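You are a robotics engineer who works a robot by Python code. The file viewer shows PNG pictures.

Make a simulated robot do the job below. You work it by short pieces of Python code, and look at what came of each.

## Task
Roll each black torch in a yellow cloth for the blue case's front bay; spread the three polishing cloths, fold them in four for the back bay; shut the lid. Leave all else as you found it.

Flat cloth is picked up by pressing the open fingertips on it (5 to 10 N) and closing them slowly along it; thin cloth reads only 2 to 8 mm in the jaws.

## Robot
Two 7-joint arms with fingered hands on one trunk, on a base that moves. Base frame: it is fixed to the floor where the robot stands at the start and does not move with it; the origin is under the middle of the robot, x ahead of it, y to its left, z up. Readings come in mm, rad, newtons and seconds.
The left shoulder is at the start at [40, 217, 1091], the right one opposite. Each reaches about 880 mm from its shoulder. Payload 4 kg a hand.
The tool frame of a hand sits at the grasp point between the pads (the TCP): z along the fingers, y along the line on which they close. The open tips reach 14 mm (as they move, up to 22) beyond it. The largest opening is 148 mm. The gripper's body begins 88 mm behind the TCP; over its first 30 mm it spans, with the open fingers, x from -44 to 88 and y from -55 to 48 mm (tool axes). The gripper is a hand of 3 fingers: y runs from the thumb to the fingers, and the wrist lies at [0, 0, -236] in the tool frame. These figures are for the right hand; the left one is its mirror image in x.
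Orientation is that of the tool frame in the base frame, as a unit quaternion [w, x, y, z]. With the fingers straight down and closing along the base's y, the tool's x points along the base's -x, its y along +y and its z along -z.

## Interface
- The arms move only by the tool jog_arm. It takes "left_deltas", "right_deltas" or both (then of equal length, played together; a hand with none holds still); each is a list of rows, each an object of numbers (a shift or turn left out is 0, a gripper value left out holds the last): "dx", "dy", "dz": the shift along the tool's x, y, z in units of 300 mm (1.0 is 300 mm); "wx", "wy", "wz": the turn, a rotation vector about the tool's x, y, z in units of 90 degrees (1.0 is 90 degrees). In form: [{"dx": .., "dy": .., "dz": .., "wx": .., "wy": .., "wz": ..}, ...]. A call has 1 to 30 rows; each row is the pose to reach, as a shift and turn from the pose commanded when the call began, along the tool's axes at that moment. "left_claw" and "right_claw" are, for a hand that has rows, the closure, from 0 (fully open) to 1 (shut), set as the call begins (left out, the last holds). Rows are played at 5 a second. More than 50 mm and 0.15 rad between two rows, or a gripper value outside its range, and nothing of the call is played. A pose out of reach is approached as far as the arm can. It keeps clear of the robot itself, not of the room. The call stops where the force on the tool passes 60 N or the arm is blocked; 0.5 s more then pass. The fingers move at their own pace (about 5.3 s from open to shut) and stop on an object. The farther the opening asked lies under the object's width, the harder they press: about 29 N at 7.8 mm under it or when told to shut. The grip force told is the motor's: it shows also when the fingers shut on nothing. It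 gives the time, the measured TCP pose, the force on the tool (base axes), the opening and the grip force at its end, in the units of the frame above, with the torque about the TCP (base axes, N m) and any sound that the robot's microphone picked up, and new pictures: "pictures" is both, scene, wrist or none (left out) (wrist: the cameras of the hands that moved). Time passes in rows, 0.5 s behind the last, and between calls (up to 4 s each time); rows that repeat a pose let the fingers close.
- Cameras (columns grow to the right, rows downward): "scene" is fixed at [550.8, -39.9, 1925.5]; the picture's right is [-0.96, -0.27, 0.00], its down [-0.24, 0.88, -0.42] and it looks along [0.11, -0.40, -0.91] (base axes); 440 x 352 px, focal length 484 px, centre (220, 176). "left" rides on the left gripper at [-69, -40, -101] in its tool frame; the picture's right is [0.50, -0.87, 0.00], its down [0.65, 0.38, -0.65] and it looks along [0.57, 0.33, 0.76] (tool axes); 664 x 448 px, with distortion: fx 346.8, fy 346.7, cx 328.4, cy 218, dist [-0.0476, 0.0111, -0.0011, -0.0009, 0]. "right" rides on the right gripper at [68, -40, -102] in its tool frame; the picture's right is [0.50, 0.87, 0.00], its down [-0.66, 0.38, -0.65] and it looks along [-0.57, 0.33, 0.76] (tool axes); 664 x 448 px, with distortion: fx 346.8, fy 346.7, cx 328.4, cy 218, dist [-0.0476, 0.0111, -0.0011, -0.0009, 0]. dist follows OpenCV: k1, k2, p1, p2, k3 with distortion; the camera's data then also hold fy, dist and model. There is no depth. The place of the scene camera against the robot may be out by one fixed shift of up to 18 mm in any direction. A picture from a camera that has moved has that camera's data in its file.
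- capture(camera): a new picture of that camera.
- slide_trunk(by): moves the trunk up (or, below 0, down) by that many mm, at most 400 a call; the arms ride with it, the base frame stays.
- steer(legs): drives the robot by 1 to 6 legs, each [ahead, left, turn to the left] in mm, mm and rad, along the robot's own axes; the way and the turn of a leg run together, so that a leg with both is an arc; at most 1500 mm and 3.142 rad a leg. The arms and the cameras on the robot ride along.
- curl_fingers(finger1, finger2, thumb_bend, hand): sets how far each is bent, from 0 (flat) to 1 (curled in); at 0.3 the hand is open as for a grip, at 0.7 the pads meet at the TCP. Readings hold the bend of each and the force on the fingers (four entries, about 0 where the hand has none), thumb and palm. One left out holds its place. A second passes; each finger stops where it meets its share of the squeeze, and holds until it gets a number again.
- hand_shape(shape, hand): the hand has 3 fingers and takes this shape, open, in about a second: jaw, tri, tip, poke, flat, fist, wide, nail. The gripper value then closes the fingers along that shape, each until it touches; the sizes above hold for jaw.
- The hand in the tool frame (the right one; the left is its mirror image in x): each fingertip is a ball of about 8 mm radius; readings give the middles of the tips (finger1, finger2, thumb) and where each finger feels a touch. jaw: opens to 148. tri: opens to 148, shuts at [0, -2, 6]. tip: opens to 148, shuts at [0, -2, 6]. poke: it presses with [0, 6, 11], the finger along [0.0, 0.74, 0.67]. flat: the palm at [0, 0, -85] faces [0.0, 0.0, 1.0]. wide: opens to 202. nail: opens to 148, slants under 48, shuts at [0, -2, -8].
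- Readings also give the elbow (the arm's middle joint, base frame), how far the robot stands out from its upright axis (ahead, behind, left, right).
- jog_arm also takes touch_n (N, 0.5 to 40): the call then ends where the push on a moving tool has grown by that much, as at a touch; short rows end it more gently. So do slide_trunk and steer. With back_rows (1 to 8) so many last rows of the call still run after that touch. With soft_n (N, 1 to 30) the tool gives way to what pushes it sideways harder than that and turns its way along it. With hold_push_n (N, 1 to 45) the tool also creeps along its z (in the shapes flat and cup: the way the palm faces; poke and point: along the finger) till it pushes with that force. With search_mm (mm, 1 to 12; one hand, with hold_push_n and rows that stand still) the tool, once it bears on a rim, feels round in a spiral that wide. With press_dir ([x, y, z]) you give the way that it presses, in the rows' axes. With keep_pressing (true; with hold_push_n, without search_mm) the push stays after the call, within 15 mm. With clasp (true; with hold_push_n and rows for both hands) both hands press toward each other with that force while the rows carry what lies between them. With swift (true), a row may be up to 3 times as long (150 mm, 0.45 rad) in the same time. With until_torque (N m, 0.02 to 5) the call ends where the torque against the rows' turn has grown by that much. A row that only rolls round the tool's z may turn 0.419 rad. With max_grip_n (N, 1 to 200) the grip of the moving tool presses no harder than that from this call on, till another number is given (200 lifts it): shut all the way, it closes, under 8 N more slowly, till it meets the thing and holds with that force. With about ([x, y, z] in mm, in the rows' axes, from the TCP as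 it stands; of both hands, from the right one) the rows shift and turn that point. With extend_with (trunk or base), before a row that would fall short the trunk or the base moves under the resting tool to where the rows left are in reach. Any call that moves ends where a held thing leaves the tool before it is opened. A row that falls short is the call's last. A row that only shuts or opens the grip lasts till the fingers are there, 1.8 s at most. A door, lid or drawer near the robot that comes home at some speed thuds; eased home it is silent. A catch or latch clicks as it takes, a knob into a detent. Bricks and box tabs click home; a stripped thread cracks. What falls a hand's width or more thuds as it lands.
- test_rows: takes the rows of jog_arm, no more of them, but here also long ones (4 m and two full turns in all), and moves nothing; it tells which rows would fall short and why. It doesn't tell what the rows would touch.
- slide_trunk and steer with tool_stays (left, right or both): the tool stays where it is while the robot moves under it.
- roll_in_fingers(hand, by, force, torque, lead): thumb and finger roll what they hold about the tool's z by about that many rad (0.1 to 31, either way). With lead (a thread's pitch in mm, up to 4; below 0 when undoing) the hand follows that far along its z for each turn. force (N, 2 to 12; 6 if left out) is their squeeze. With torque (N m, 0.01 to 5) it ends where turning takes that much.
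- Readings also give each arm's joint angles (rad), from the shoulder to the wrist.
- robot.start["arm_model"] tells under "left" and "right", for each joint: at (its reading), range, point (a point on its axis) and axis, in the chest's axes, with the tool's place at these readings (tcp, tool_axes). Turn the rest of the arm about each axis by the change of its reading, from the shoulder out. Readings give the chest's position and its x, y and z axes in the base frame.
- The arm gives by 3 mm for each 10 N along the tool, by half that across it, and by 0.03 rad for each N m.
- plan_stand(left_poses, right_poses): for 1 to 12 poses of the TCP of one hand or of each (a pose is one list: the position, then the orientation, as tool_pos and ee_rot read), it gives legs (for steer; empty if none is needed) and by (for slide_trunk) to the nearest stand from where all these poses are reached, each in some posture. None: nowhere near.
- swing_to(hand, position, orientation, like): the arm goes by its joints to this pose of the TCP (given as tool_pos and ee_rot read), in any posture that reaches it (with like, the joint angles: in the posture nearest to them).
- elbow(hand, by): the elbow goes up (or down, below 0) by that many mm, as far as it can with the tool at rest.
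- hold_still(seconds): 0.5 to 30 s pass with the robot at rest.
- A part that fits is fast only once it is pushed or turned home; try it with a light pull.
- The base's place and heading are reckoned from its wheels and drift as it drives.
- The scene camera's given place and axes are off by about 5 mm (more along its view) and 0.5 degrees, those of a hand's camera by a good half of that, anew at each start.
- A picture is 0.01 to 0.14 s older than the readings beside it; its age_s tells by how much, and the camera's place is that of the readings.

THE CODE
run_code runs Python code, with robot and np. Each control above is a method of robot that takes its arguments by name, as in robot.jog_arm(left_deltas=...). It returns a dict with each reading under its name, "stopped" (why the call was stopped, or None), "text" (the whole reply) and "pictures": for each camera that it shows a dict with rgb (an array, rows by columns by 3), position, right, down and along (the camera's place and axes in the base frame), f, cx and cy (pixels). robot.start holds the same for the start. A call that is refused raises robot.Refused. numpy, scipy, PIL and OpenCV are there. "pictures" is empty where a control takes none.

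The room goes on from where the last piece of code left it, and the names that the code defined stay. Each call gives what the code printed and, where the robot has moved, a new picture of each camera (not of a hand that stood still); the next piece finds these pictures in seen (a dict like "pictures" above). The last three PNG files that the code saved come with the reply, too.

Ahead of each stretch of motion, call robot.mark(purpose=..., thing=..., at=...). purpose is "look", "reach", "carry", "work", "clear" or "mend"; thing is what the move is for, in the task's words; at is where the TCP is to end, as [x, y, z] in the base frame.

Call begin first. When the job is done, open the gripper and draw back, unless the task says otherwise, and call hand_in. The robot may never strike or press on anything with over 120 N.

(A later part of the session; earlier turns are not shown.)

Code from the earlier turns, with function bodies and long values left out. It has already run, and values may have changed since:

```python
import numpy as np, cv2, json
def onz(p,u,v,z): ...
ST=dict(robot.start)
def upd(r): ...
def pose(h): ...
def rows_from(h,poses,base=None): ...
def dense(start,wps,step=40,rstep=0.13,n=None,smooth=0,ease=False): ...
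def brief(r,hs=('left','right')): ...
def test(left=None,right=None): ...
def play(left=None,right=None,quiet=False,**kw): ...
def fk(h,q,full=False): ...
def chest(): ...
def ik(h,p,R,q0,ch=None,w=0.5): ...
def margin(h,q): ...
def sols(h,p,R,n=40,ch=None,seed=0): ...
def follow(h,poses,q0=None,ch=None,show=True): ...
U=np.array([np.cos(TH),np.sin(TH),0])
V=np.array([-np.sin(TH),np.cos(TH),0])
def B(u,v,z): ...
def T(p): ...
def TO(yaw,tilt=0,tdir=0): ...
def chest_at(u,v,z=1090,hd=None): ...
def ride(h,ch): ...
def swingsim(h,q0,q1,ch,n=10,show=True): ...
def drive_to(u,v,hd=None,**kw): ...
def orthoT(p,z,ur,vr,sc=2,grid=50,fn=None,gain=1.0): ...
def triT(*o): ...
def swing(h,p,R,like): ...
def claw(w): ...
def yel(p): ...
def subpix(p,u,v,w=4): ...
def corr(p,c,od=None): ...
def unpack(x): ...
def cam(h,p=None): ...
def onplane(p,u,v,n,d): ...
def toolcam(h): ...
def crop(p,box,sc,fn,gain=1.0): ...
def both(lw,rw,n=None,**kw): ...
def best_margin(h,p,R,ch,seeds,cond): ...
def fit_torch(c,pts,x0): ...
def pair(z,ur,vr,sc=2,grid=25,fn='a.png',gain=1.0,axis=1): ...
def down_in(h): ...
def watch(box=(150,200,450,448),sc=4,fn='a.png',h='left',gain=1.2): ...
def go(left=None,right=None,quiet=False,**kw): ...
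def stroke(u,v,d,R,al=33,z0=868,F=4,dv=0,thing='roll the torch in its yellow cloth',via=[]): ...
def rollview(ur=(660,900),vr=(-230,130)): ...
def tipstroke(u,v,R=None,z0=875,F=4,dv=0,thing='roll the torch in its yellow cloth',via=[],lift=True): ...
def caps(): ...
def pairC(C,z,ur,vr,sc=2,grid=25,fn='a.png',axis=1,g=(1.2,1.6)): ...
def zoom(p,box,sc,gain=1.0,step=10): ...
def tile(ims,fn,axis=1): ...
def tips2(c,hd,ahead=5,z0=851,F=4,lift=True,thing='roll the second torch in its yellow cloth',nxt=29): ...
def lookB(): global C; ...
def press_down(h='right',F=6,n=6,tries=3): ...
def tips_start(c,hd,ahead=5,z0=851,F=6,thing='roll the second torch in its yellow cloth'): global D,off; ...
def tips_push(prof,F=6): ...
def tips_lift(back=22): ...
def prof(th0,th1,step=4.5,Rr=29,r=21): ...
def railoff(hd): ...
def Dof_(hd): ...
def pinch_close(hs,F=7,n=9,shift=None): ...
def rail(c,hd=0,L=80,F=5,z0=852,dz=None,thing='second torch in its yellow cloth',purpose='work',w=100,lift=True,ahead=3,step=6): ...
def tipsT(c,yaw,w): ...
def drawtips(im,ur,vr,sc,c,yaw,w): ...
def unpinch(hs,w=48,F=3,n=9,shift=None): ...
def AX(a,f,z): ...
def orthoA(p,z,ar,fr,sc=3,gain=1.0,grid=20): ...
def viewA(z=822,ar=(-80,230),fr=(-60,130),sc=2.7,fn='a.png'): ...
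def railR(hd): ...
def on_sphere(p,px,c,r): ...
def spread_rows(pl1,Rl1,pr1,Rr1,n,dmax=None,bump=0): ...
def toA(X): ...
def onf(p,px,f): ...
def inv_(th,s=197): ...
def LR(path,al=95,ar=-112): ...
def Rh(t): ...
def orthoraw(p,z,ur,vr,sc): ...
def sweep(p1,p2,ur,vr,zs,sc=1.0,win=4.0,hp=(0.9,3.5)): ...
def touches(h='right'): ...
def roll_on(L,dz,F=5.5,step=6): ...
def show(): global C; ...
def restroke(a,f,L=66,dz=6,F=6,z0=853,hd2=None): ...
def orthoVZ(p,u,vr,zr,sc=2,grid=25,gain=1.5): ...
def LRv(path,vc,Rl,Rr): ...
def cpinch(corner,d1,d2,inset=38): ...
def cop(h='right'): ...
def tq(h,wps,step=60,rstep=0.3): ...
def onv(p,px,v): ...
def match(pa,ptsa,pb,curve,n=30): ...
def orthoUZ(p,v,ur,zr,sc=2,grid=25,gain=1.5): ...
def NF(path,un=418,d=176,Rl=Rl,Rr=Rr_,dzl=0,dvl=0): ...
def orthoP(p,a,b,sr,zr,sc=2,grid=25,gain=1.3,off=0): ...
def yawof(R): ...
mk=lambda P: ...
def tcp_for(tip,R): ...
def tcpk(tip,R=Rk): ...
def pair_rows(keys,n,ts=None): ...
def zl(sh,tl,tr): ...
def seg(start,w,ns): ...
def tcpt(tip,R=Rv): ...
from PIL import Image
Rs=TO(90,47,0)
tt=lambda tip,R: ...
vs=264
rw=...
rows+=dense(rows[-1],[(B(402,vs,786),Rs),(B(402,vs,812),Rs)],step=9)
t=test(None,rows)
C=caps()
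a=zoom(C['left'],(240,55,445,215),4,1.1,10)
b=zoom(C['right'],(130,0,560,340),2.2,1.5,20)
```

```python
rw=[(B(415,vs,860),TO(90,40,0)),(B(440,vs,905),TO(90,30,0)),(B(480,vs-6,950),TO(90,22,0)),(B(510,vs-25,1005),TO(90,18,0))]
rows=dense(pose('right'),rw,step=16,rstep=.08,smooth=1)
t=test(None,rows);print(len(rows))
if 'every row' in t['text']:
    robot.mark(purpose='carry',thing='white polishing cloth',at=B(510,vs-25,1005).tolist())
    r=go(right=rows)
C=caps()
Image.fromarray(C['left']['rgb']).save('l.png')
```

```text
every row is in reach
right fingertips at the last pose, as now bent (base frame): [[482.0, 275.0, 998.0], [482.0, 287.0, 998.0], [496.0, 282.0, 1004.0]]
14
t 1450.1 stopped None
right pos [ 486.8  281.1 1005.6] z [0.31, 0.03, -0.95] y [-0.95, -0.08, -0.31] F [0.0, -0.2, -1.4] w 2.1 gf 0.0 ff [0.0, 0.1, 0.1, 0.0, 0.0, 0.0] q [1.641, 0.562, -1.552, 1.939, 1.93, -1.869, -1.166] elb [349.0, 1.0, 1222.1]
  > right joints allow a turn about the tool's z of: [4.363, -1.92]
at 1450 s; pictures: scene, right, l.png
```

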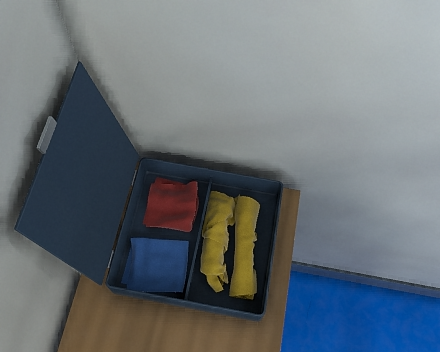

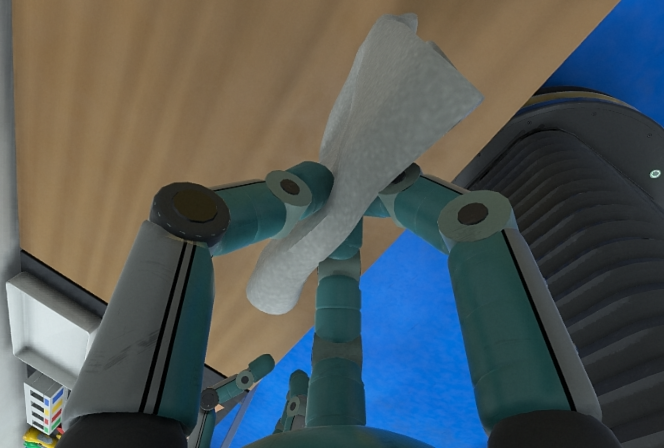

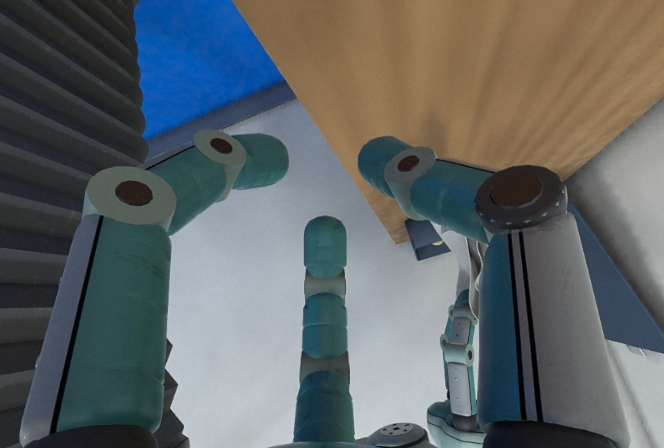

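```python
robot.mark(purpose='carry',thing='white polishing cloth',at=(pose('right')[0]+U*120-V*328).tolist())
r=drive_to(104,30)
print(T(pose('left')[0]),T(pose('right')[0]))
C=caps()
Image.fromarray(C['left']['rgb']).save('l.png')
S=robot.capture(camera='scene')['pictures']['scene']
Image.fromarray(cv2.resize(S['rgb'],None,fx=3,fy=3,interpolation=cv2.INTER_CUBIC)).save('s.png')
```

```text
t 1453.3 stopped None
left pos [543.4 188.3 942.5] z [0.1, -0.56, -0.82] y [-0.97, -0.25, 0.05] F [-1.4, -1.2, 0.1] w 28.9 gf 0.0 ff [0.0, 0.0, 0.0, 0.0, 0.0, 0.0] q [1.232, 0.878, -1.311, 2.009, -1.887, 1.285, 0.862] elb [341.0, 538.0, 1121.0]
right pos [ 634.   -35.1 1005.7] z [0.31, 0.03, -0.95] y [-0.95, -0.08, -0.31] F [-0.1, -0.4, -1.0] w 2.1 gf 0.1 ff [0.0, 0.0, 0.0, 0.0, 0.0, 0.1] q [1.641, 0.562, -1.552, 1.937, 1.929, -1.869, -1.166] elb [498.0, -316.0, 1222.0]
robot [99.7, 39.2, 0.091] [102.7  30.6   0. ] [105.7, 37.6, 1197.4]
[557.4 141.5 942.5] [ 628.7  -88.8 1005.7]
at 1453 s; pictures: scene, right, left, l.png, s.png
```

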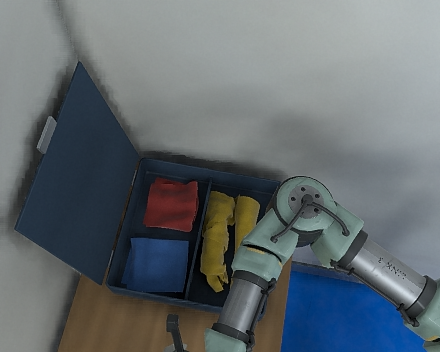

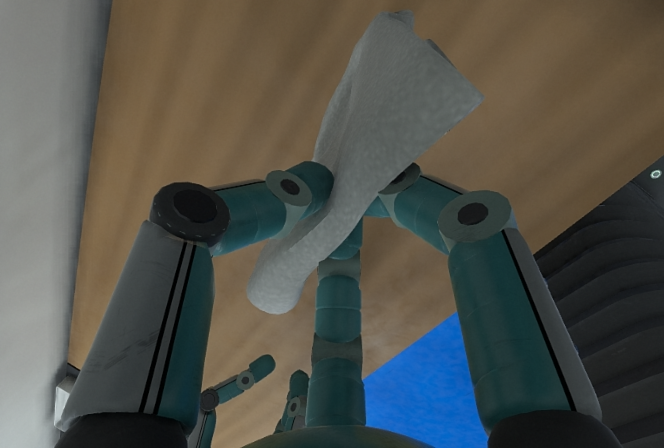

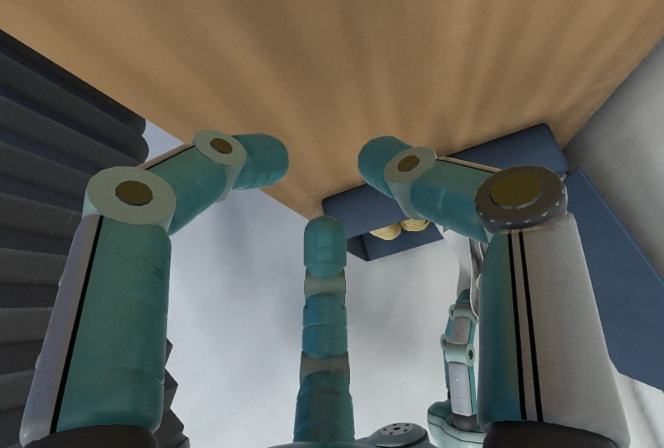

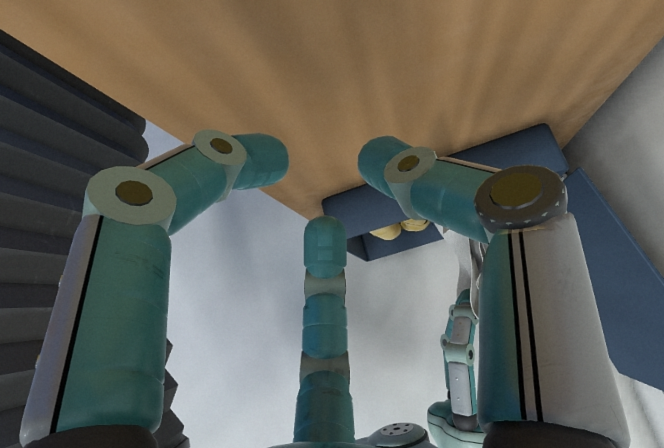

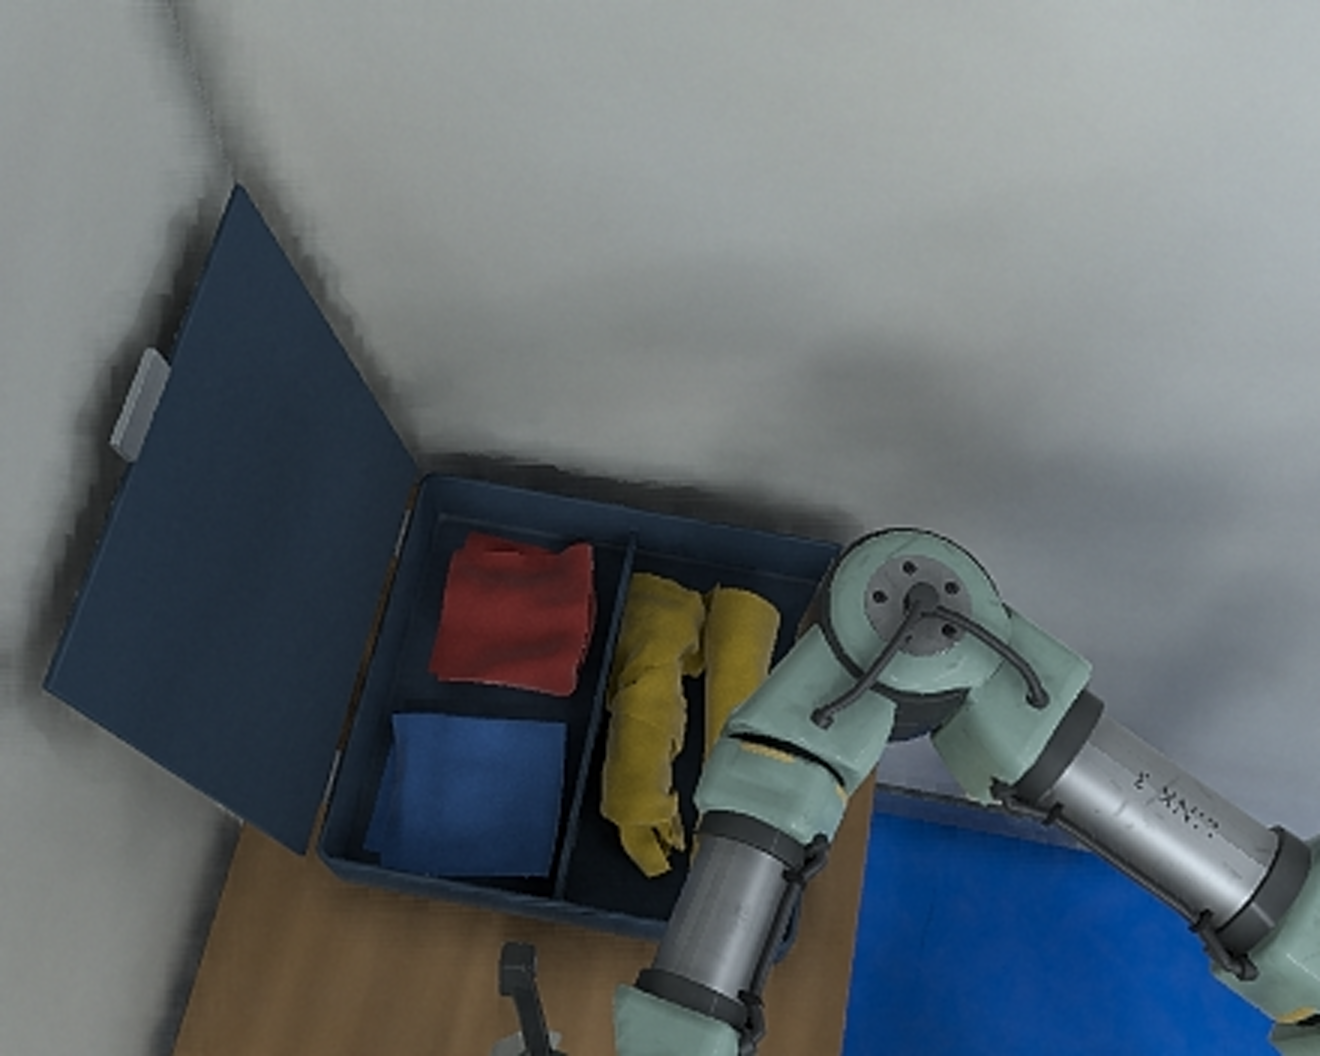

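```python
for nm,(x,y,z) in {'back-left foot':(546,124,800),'front-left foot':(323,200,800),'rim FL':(347,238,871),'rim FR':(364,262,871),'rim BL':(566,166,871)}.items():
    print(nm,np.round(T(onz(C['left'],x,y,z))))
a=orthoUZ(C['left'],-60,(540,760),(840,1060),3,20,1.3)
b=orthoUZ(C['left'],-246,(440,960),(780,1260),1.6,40,1.3)
tile([a,b],'a.png')
Sc=orthoT(S,815,(450,850),(-600,-220),2.2,20,'b.png',1.6)
```

```text
back-left foot [ 828. -258.  800.]
front-left foot [ 479. -259.  800.]
rim FL [ 500. -261.  871.]
rim FR [ 474. -581.  871.]
rim BL [ 821. -246.  871.]
at 1453 s; pictures: a.png, b.png
```

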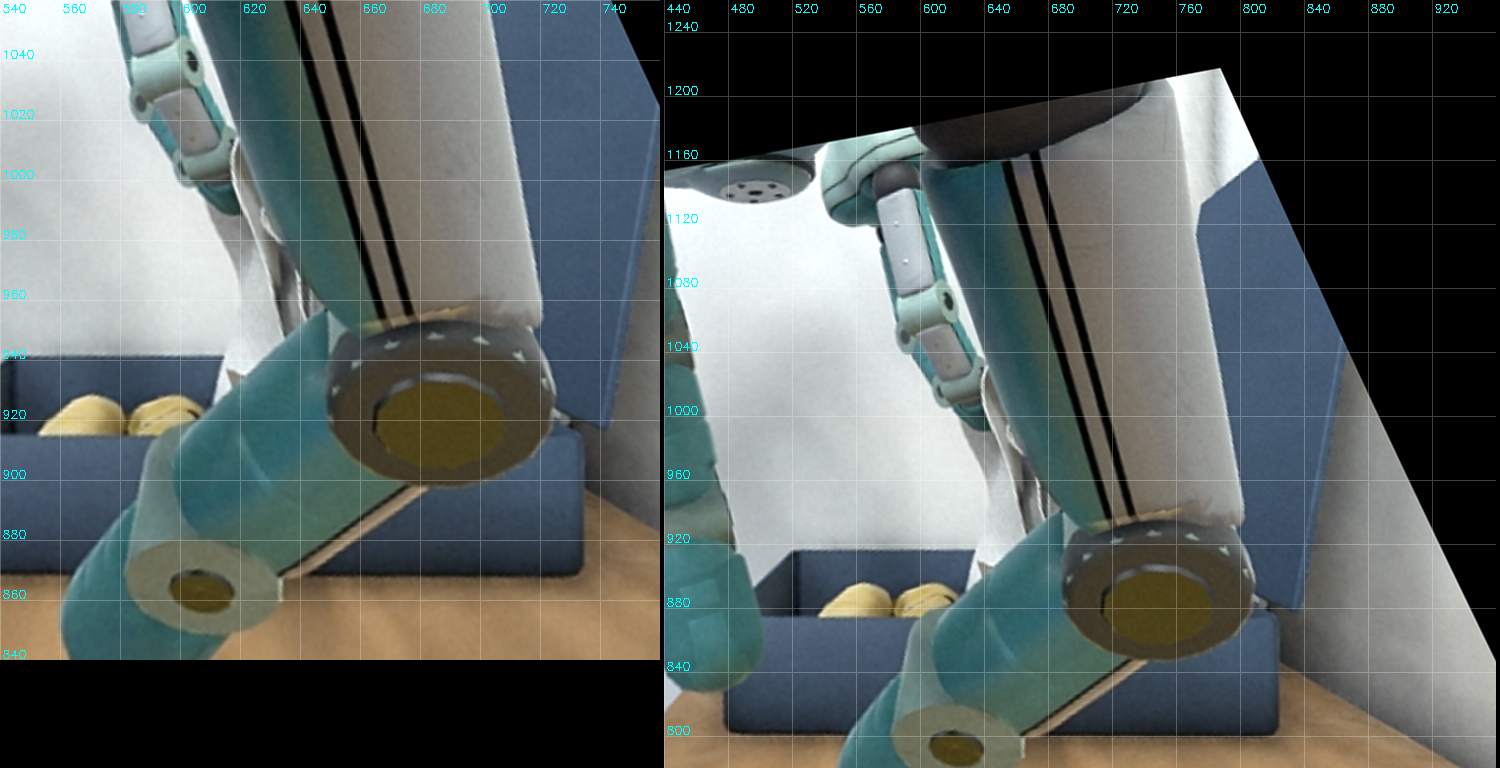

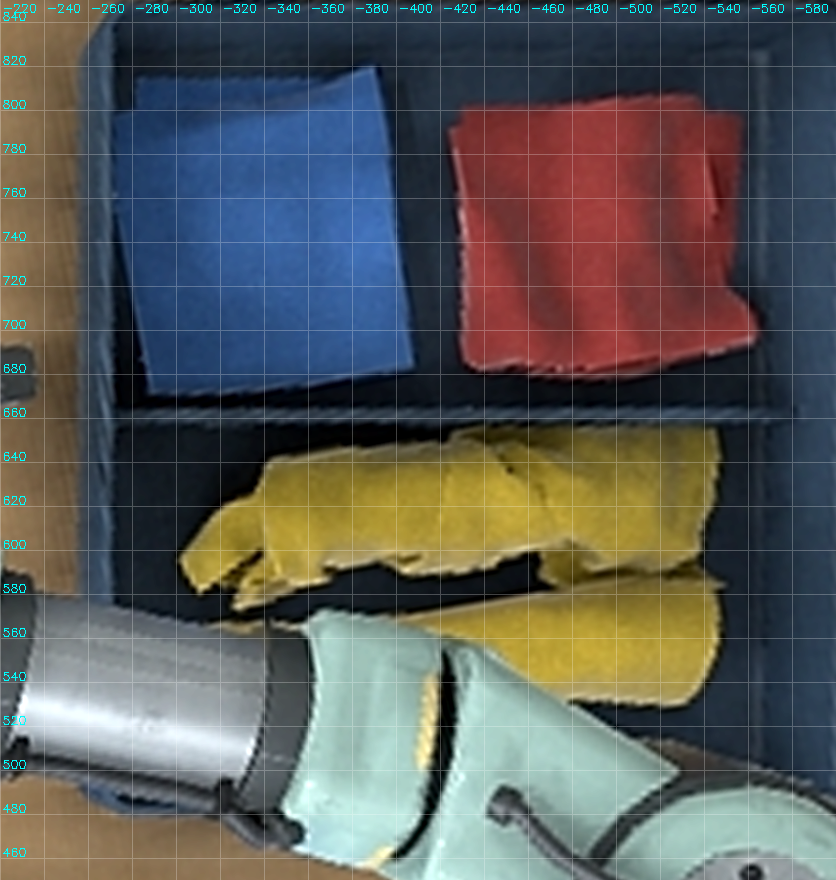

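```python
rw=[(B(690,-200,1010),TO(90,24,0)),(B(760,-338,1005),TO(90,30,0))]
rows=dense(pose('right'),rw,step=25,rstep=.08,smooth=1,ease=True)
t=test(None,rows);print(len(rows))
if 'every row' in t['text']:
    robot.mark(purpose='carry',thing='white polishing cloth',at=B(760,-338,1005).tolist())
    r=go(right=rows)
print(T(ST['right_elbow']))
C=caps()
a=orthoT(C['right'],815,(560,880),(-520,-200),2.5,20,None,1.8)
b=orthoUZ(C['left'],-300,(600,900),(780,1100),2.5,20,1.3)
tile([a,b],'a.png')
```

```text
every row is in reach
right fingertips at the last pose, as now bent (base frame): [[782.0, -279.0, 996.0], [781.0, -267.0, 996.0], [795.0, -272.0, 1005.0]]
13
t 1457.2 stopped None
right pos [ 785.8 -272.8 1004.4] z [0.5, 0.04, -0.87] y [-0.86, -0.07, -0.5] F [-0.6, -0.5, -0.9] w 2.1 gf 0.0 ff [0.1, 0.0, 0.0, 0.0, 0.1, 0.0] q [1.421, 0.915, -1.281, 1.499, 1.63, -1.532, -2.11] elb [427.0, -425.0, 1170.0]
  > right joints allow a turn about the tool's z of: [5.061, -0.873]
[ 389.4 -459.7 1170. ]
at 1457 s; pictures: scene, right, a.png
```

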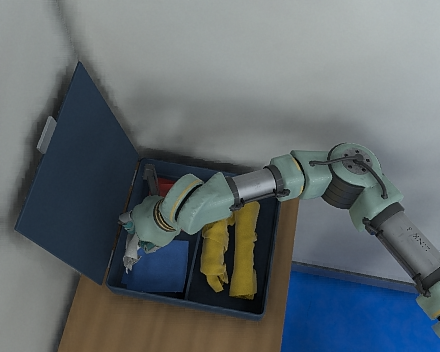

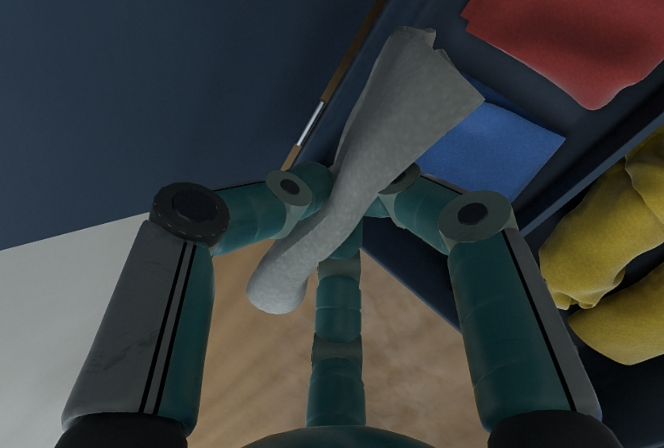

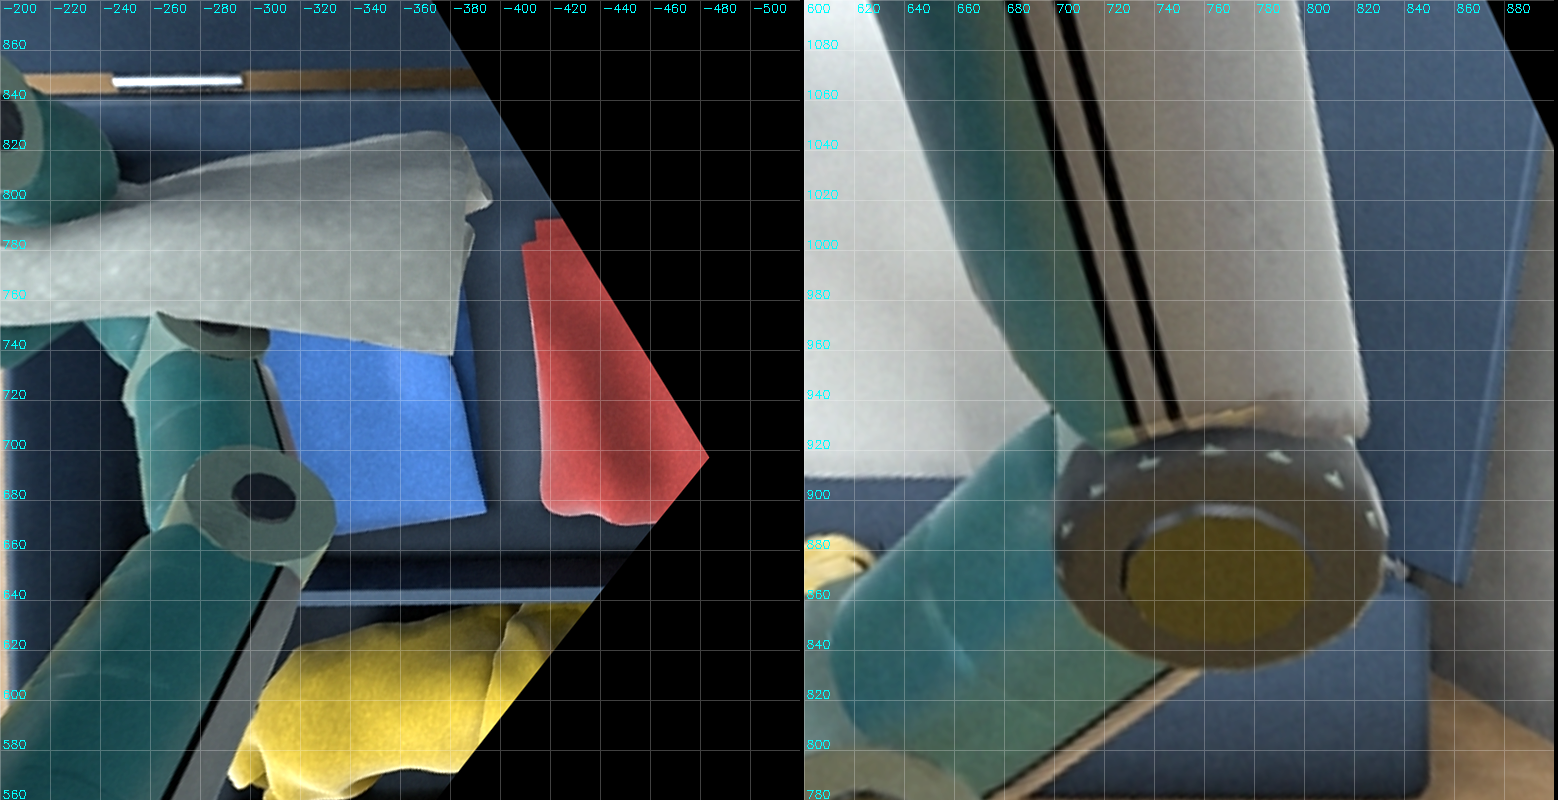

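```python
R32=TO(90,32,0);vp=-336
rw=[(B(760,vp,930),R32),(B(754,vp,914),R32),(B(740,vp,896),R32)]
rows=dense(pose('right'),rw,step=12,rstep=.08,smooth=1)
t=test(None,rows);print(len(rows))
if 'every row' in t['text']:
    robot.mark(purpose='carry',thing='white polishing cloth',at=B(694,vp,850).tolist())
    r=go(right=rows)
print(T(ST['right_elbow']))
C=caps()
a=orthoT(C['right'],815,(600,880),(-480,-200),2.8,20,None,1.8)
S=robot.capture(camera='scene')['pictures']['scene']
b=zoom(S,(90,150,230,300),5,1.6,20)
tile([a,b],'a.png')
```

```text
every row is in reach
right fingertips at the last pose, as now bent (base frame): [[763.0, -278.0, 888.0], [762.0, -266.0, 888.0], [775.0, -271.0, 897.0]]
10
t 1459.9 stopped None
right pos [ 766.7 -271.5  896.3] z [0.53, 0.05, -0.85] y [-0.84, -0.07, -0.53] F [-0.6, -0.1, -1.0] w 2.1 gf 0.2 ff [0.0, 0.0, 0.1, 0.0, 0.1, 0.0] q [1.182, 0.951, -1.29, 1.58, 1.349, -1.269, -2.089] elb [405.0, -436.0, 1116.0]
  > right joints allow a turn about the tool's z of: [5.236, -0.873]
[ 366.5 -468.8 1116. ]
at 1460 s; pictures: scene, right, a.png
```

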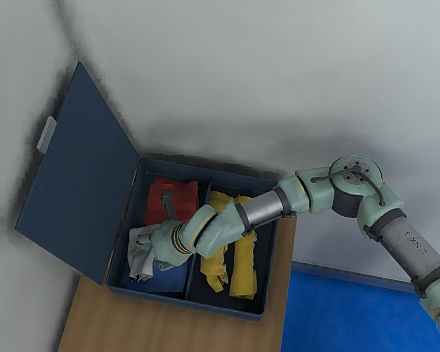

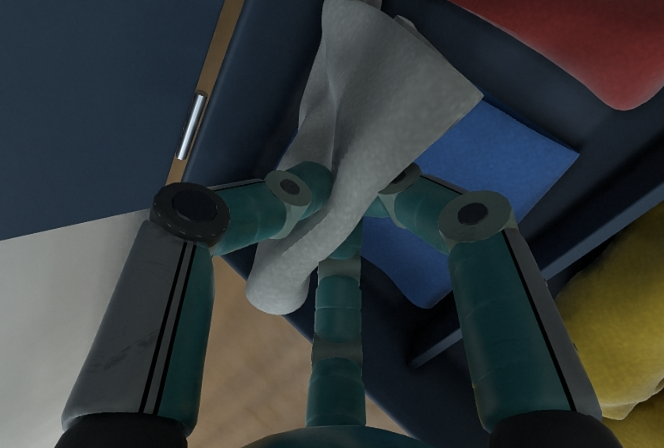

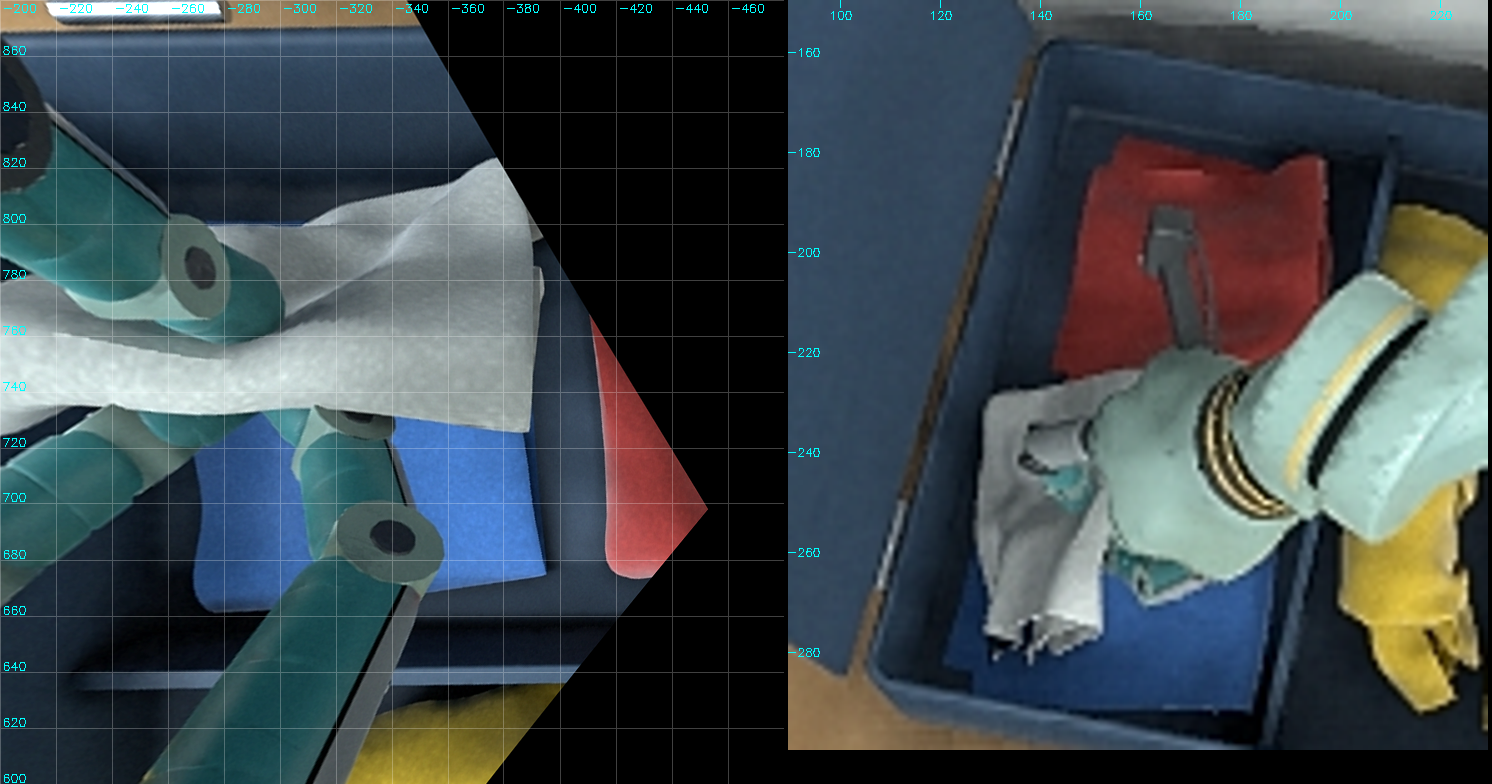

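```python
rw=[(B(716,vp+2,892),R32),(B(694,vp+3,874),R32),(B(686,vp+3,856),R32)]
rows=dense(pose('right'),rw,step=10,rstep=.08,smooth=1)
t=test(None,rows);print(len(rows))
if 'every row' in t['text']:
    r=go(right=rows)
C=caps()
a=orthoT(C['right'],820,(600,880),(-480,-200),2.8,20,None,1.8)
S=robot.capture(camera='scene')['pictures']['scene']
b=zoom(S,(90,150,230,300),5,1.6,20)
tile([a,b],'a.png')
```

```text
every row is in reach
right fingertips at the last pose, as now bent (base frame): [[708.0, -280.0, 847.0], [707.0, -268.0, 847.0], [720.0, -273.0, 857.0]]
8
t 1462.0 stopped None
right pos [ 711.3 -273.1  856. ] z [0.53, 0.05, -0.85] y [-0.84, -0.07, -0.53] F [-0.3, -1.2, -1.3] w 2.1 gf 0.1 ff [0.0, 0.0, 0.0, 0.0, 0.0, 0.0] q [1.059, 1.047, -1.309, 1.773, 1.204, -1.215, -1.951] elb [370.0, -460.0, 1103.0]
  > right joints allow a turn about the tool's z of: [5.061, -1.047]
at 1462 s; pictures: scene, right, a.png
```

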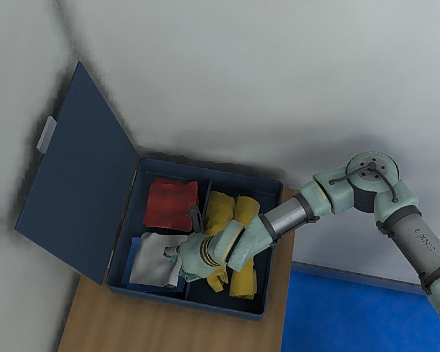

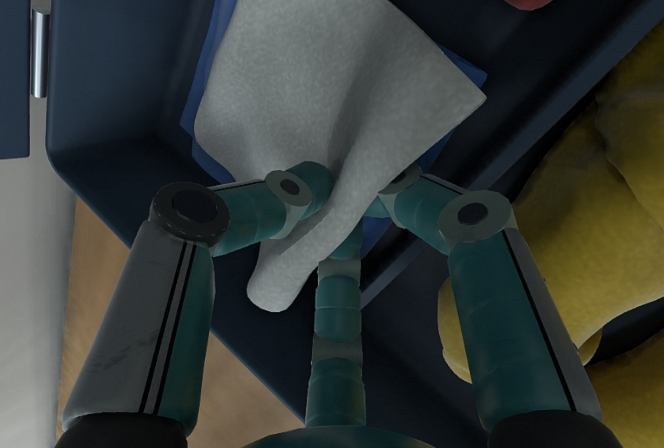

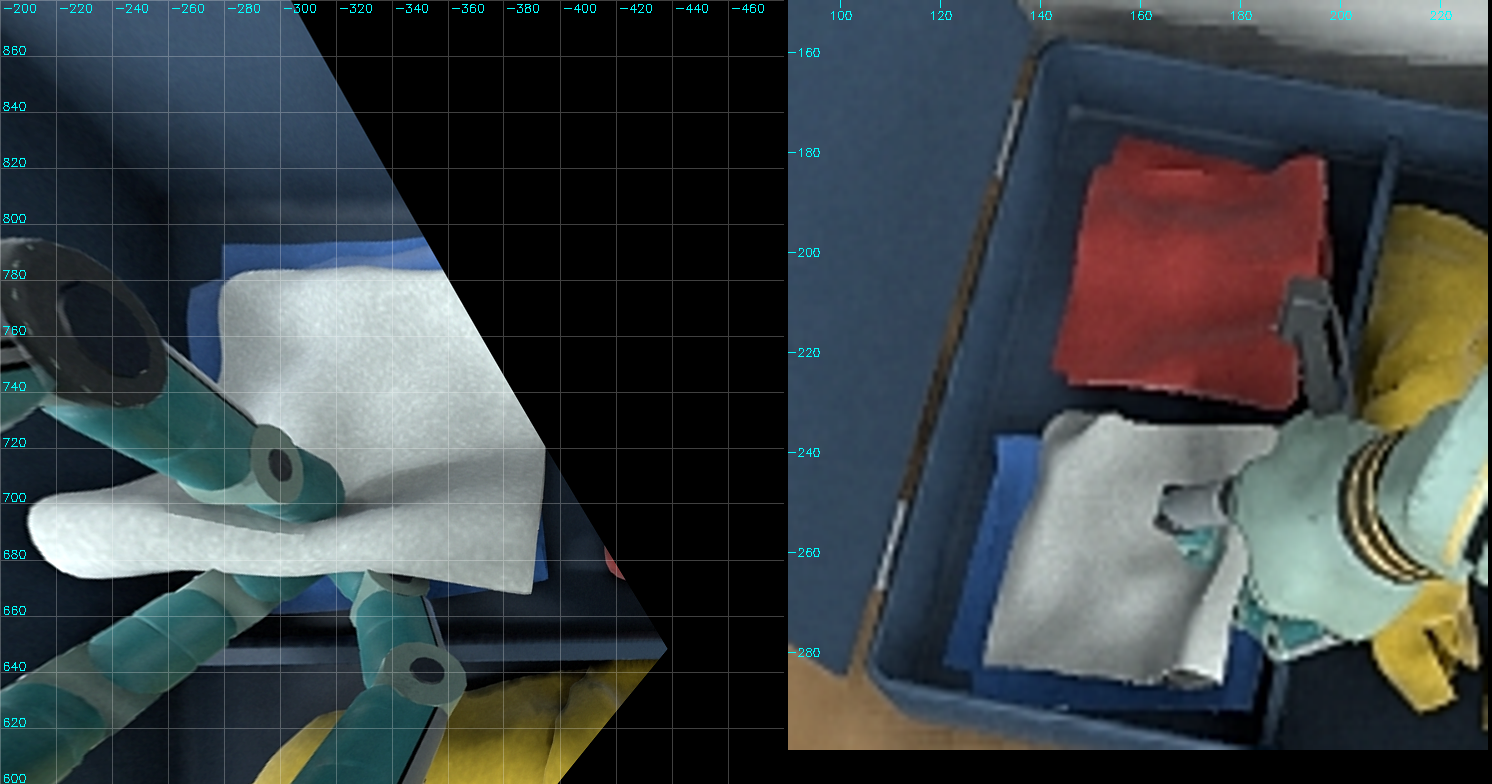

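```python
a=zoom(C['right'],(140,0,380,230),4,2.2,20)
b=zoom(S,(110,220,200,300),10,1.6,10)
tile([a,b],'a.png')
```

```text
at 1462 s; pictures: a.png
```

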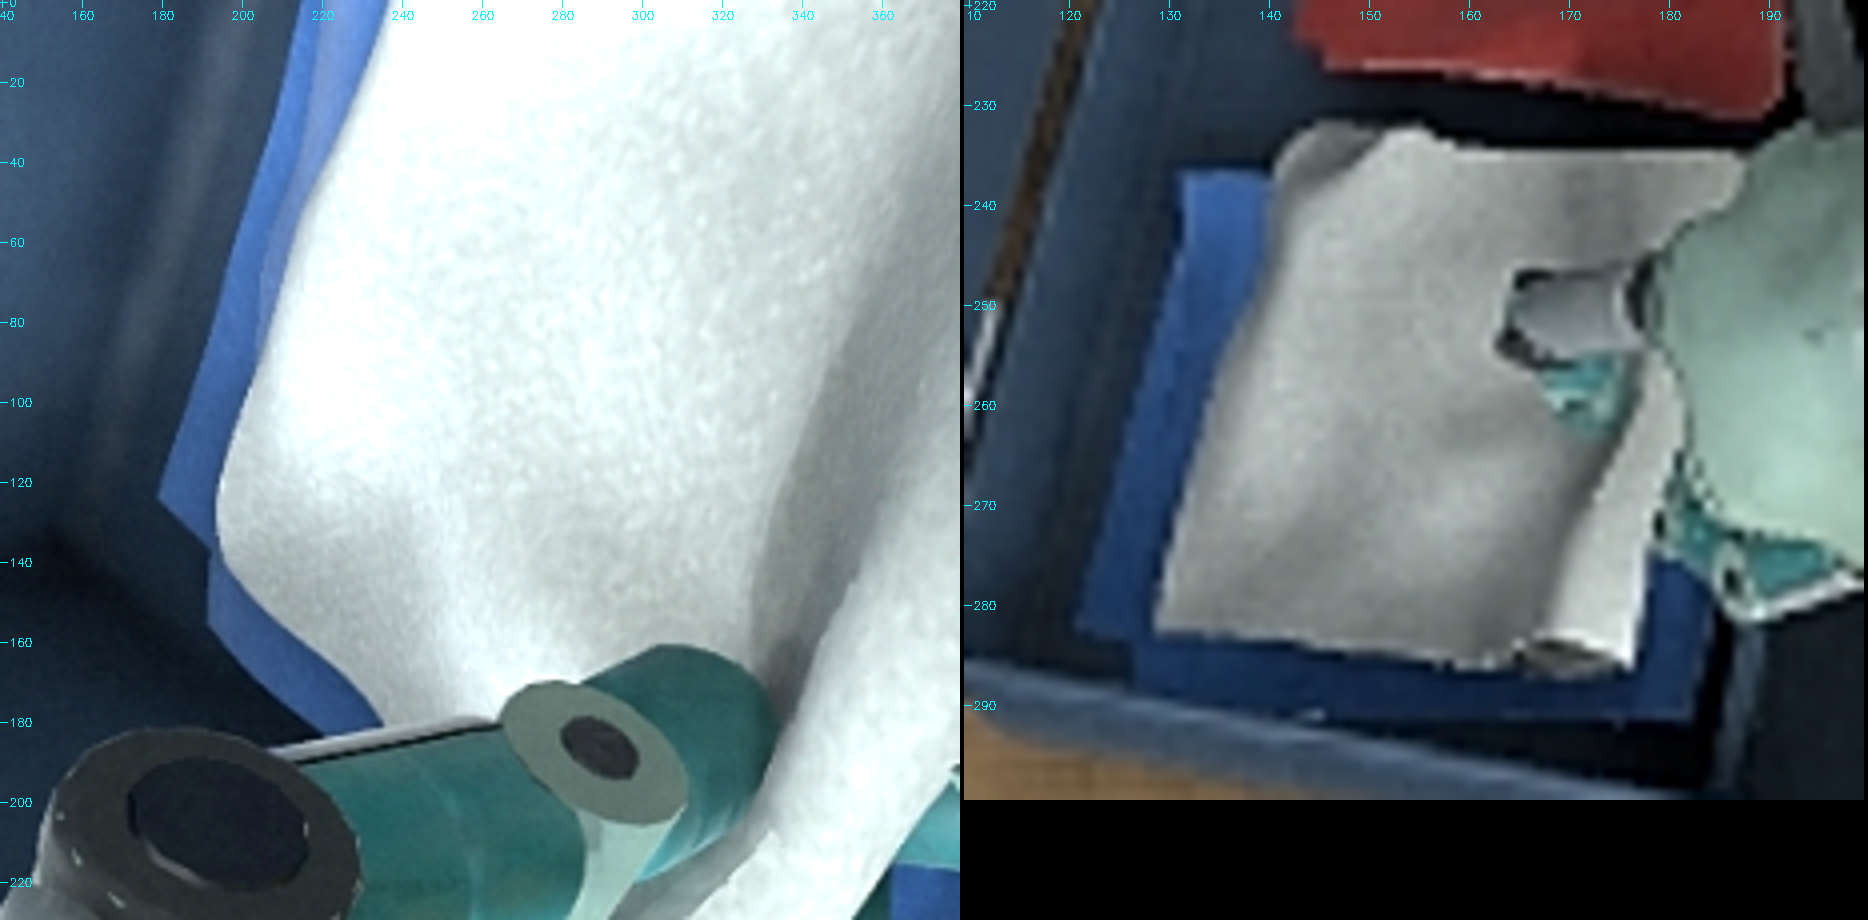

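```python
R36=TO(90,36,0)
rw=[(B(700,vp+2,890),R32),(B(735,vp+2,935),R36),(B(768,vp+2,945),R36)]
rows=dense(pose('right'),rw,step=16,rstep=.08,smooth=1)
t=test(None,rows);print(len(rows))
if 'every row' in t['text']:
    robot.mark(purpose='mend',thing='white polishing cloth',at=B(688,vp,854).tolist())
    r=go(right=rows)
C=caps()
a=orthoT(C['right'],835,(600,880),(-480,-200),2.8,20,None,1.8)
S=robot.capture(camera='scene')['pictures']['scene']
b=zoom(S,(90,180,210,300),6,1.6,20)
tile([a,b],'a.png')
```

```text
every row is in reach
right fingertips at the last pose, as now bent (base frame): [[791.0, -274.0, 936.0], [790.0, -262.0, 936.0], [803.0, -267.0, 946.0]]
9
t 1464.2 stopped None
right pos [ 794.3 -267.1  945.2] z [0.58, 0.05, -0.81] y [-0.81, -0.07, -0.58] F [-0.5, -0.4, -1.3] w 2.1 gf 0.0 ff [0.0, 0.1, 0.1, 0.1, 0.0, 0.0] q [1.251, 0.925, -1.253, 1.543, 1.374, -1.307, -2.112] elb [416.0, -429.0, 1131.0]
  > right joints allow a turn about the tool's z of: [5.236, -0.873]
at 1464 s; pictures: scene, right, a.png
```

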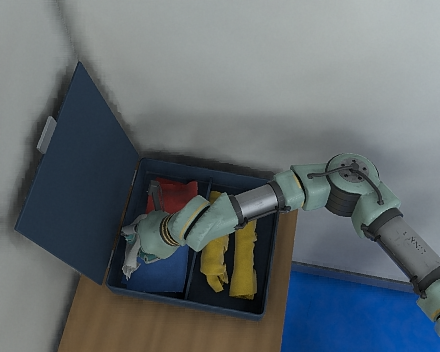

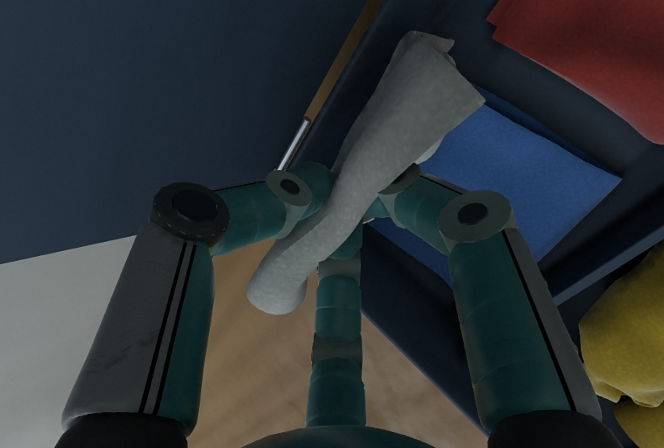

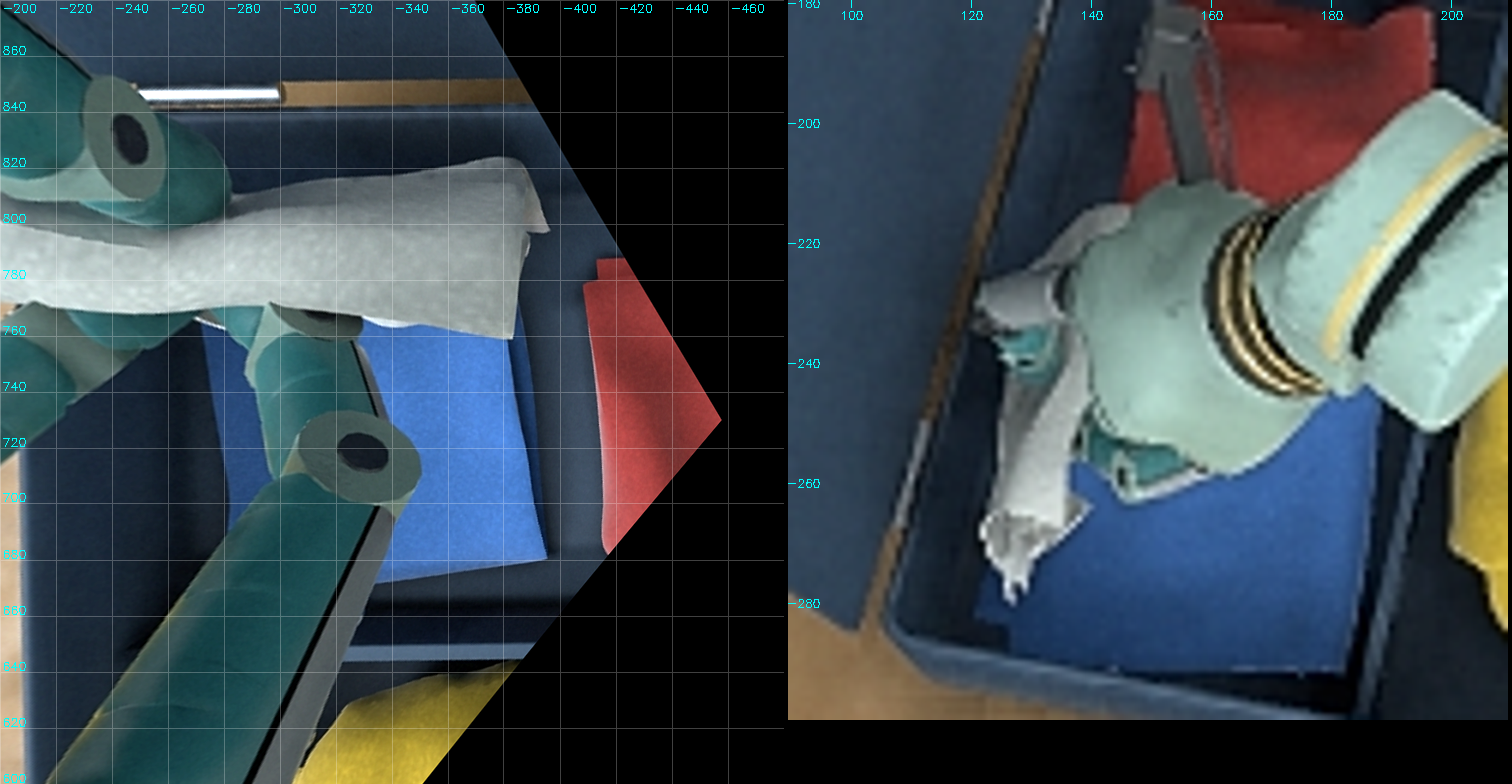

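```python
rw=[(B(792,vp+2,938),R36),(B(794,vp+2,924),R36),(B(786,vp+2,915),R36),(B(770,vp+2,907),R36),(B(748,vp+2,897),R36)]
rows=dense(pose('right'),rw,step=9,rstep=.08)
t=test(None,rows);print(len(rows))
if 'every row' in t['text']:
    r=go(right=rows)
C=caps()
a=orthoT(C['right'],825,(600,880),(-480,-200),2.8,20,None,1.8)
S=robot.capture(camera='scene')['pictures']['scene']
b=zoom(S,(90,180,210,300),6,1.6,20)
tile([a,b],'a.png')
```

```text
every row is in reach
right fingertips at the last pose, as now bent (base frame): [[770.0, -276.0, 888.0], [769.0, -264.0, 888.0], [782.0, -269.0, 898.0]]
11
t 1467.5 stopped None
right pos [ 773.7 -270.   896.6] z [0.59, 0.05, -0.81] y [-0.8, -0.06, -0.59] F [0.3, -0.7, -0.7] w 2.1 gf 0.0 ff [0.1, 0.1, 0.1, 0.0, 0.0, 0.0] q [1.138, 0.956, -1.26, 1.604, 1.239, -1.211, -2.058] elb [400.0, -438.0, 1108.0]
  > right joints allow a turn about the tool's z of: [5.236, -0.873]
at 1468 s; pictures: scene, right, a.png
```

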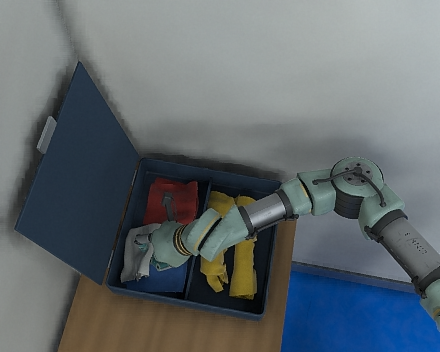

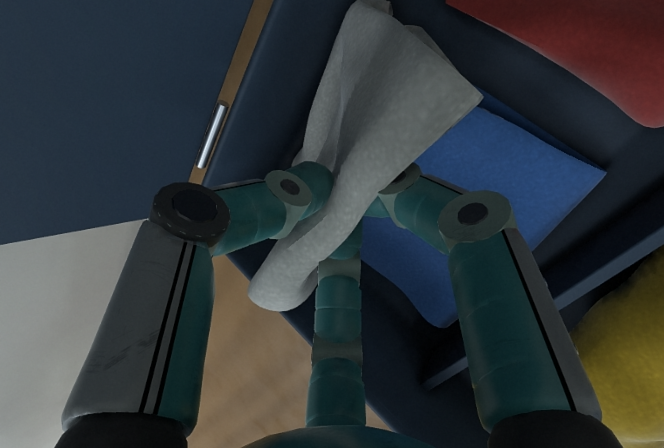

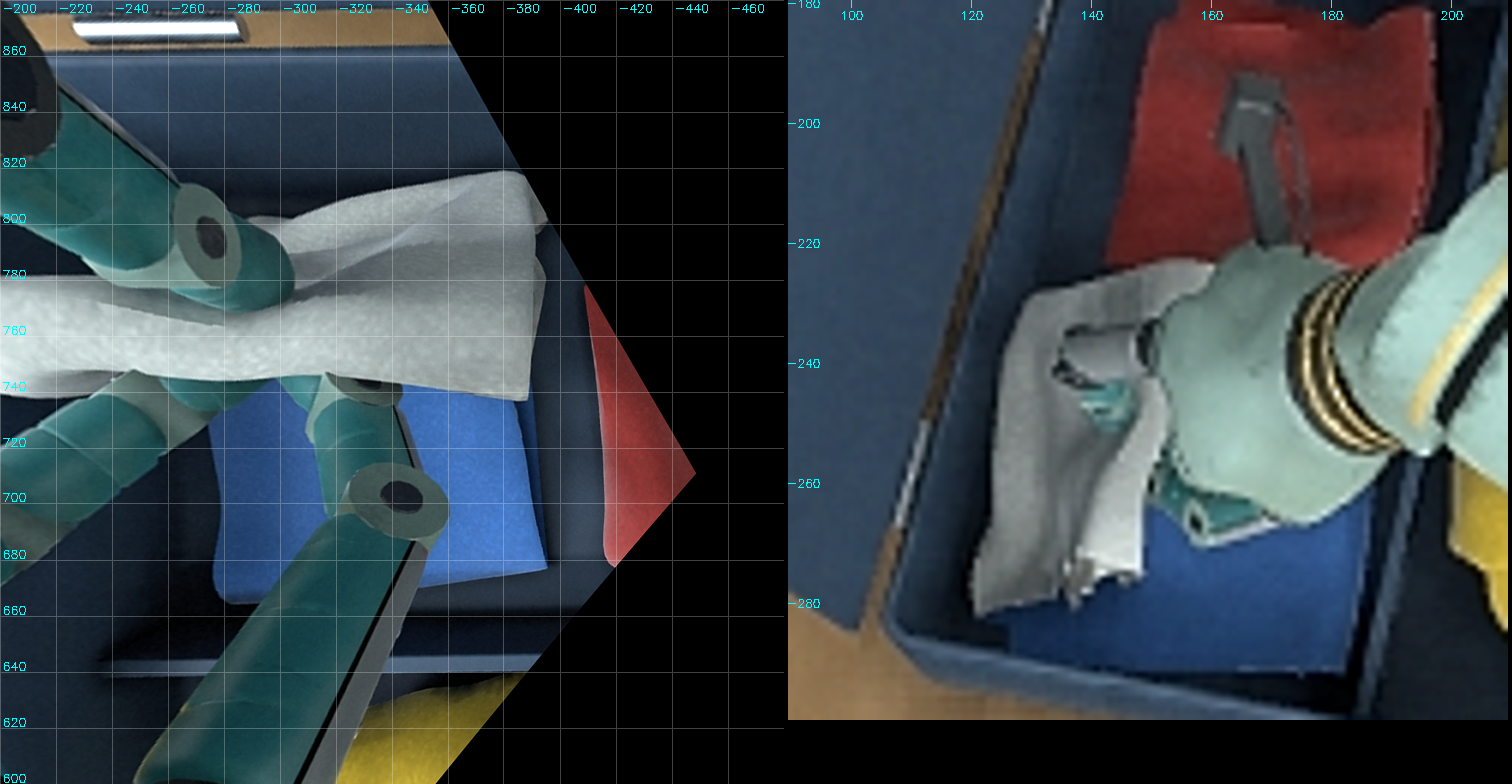

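```python
rw=[(B(720,vp+2,892),TO(90,34,0)),(B(697,vp+2,878),R32),(B(686,vp+2,856),R32)]
rows=dense(pose('right'),rw,step=10,rstep=.08,smooth=1)
t=test(None,rows);print(len(rows))
if 'every row' in t['text']:
    r=go(right=rows)
C=caps()
a=orthoT(C['right'],820,(600,880),(-480,-200),2.8,20,None,1.8)
S=robot.capture(camera='scene')['pictures']['scene']
b=zoom(S,(100,200,210,300),7,1.6,20)
tile([a,b],'a.png')
```

```text
every row is in reach
right fingertips at the last pose, as now bent (base frame): [[708.0, -281.0, 847.0], [707.0, -269.0, 847.0], [720.0, -274.0, 857.0]]
8
t 1469.6 stopped None
right pos [ 711.6 -274.4  856. ] z [0.53, 0.04, -0.85] y [-0.84, -0.08, -0.53] F [-0.6, -0.5, -0.9] w 2.1 gf 0.0 ff [0.0, 0.0, 0.0, 0.1, 0.0, 0.0] q [1.045, 1.047, -1.292, 1.775, 1.197, -1.22, -1.955] elb [369.0, -461.0, 1101.0]
  > right joints allow a turn about the tool's z of: [6.283, -1.047]
at 1470 s; pictures: scene, right, a.png
```

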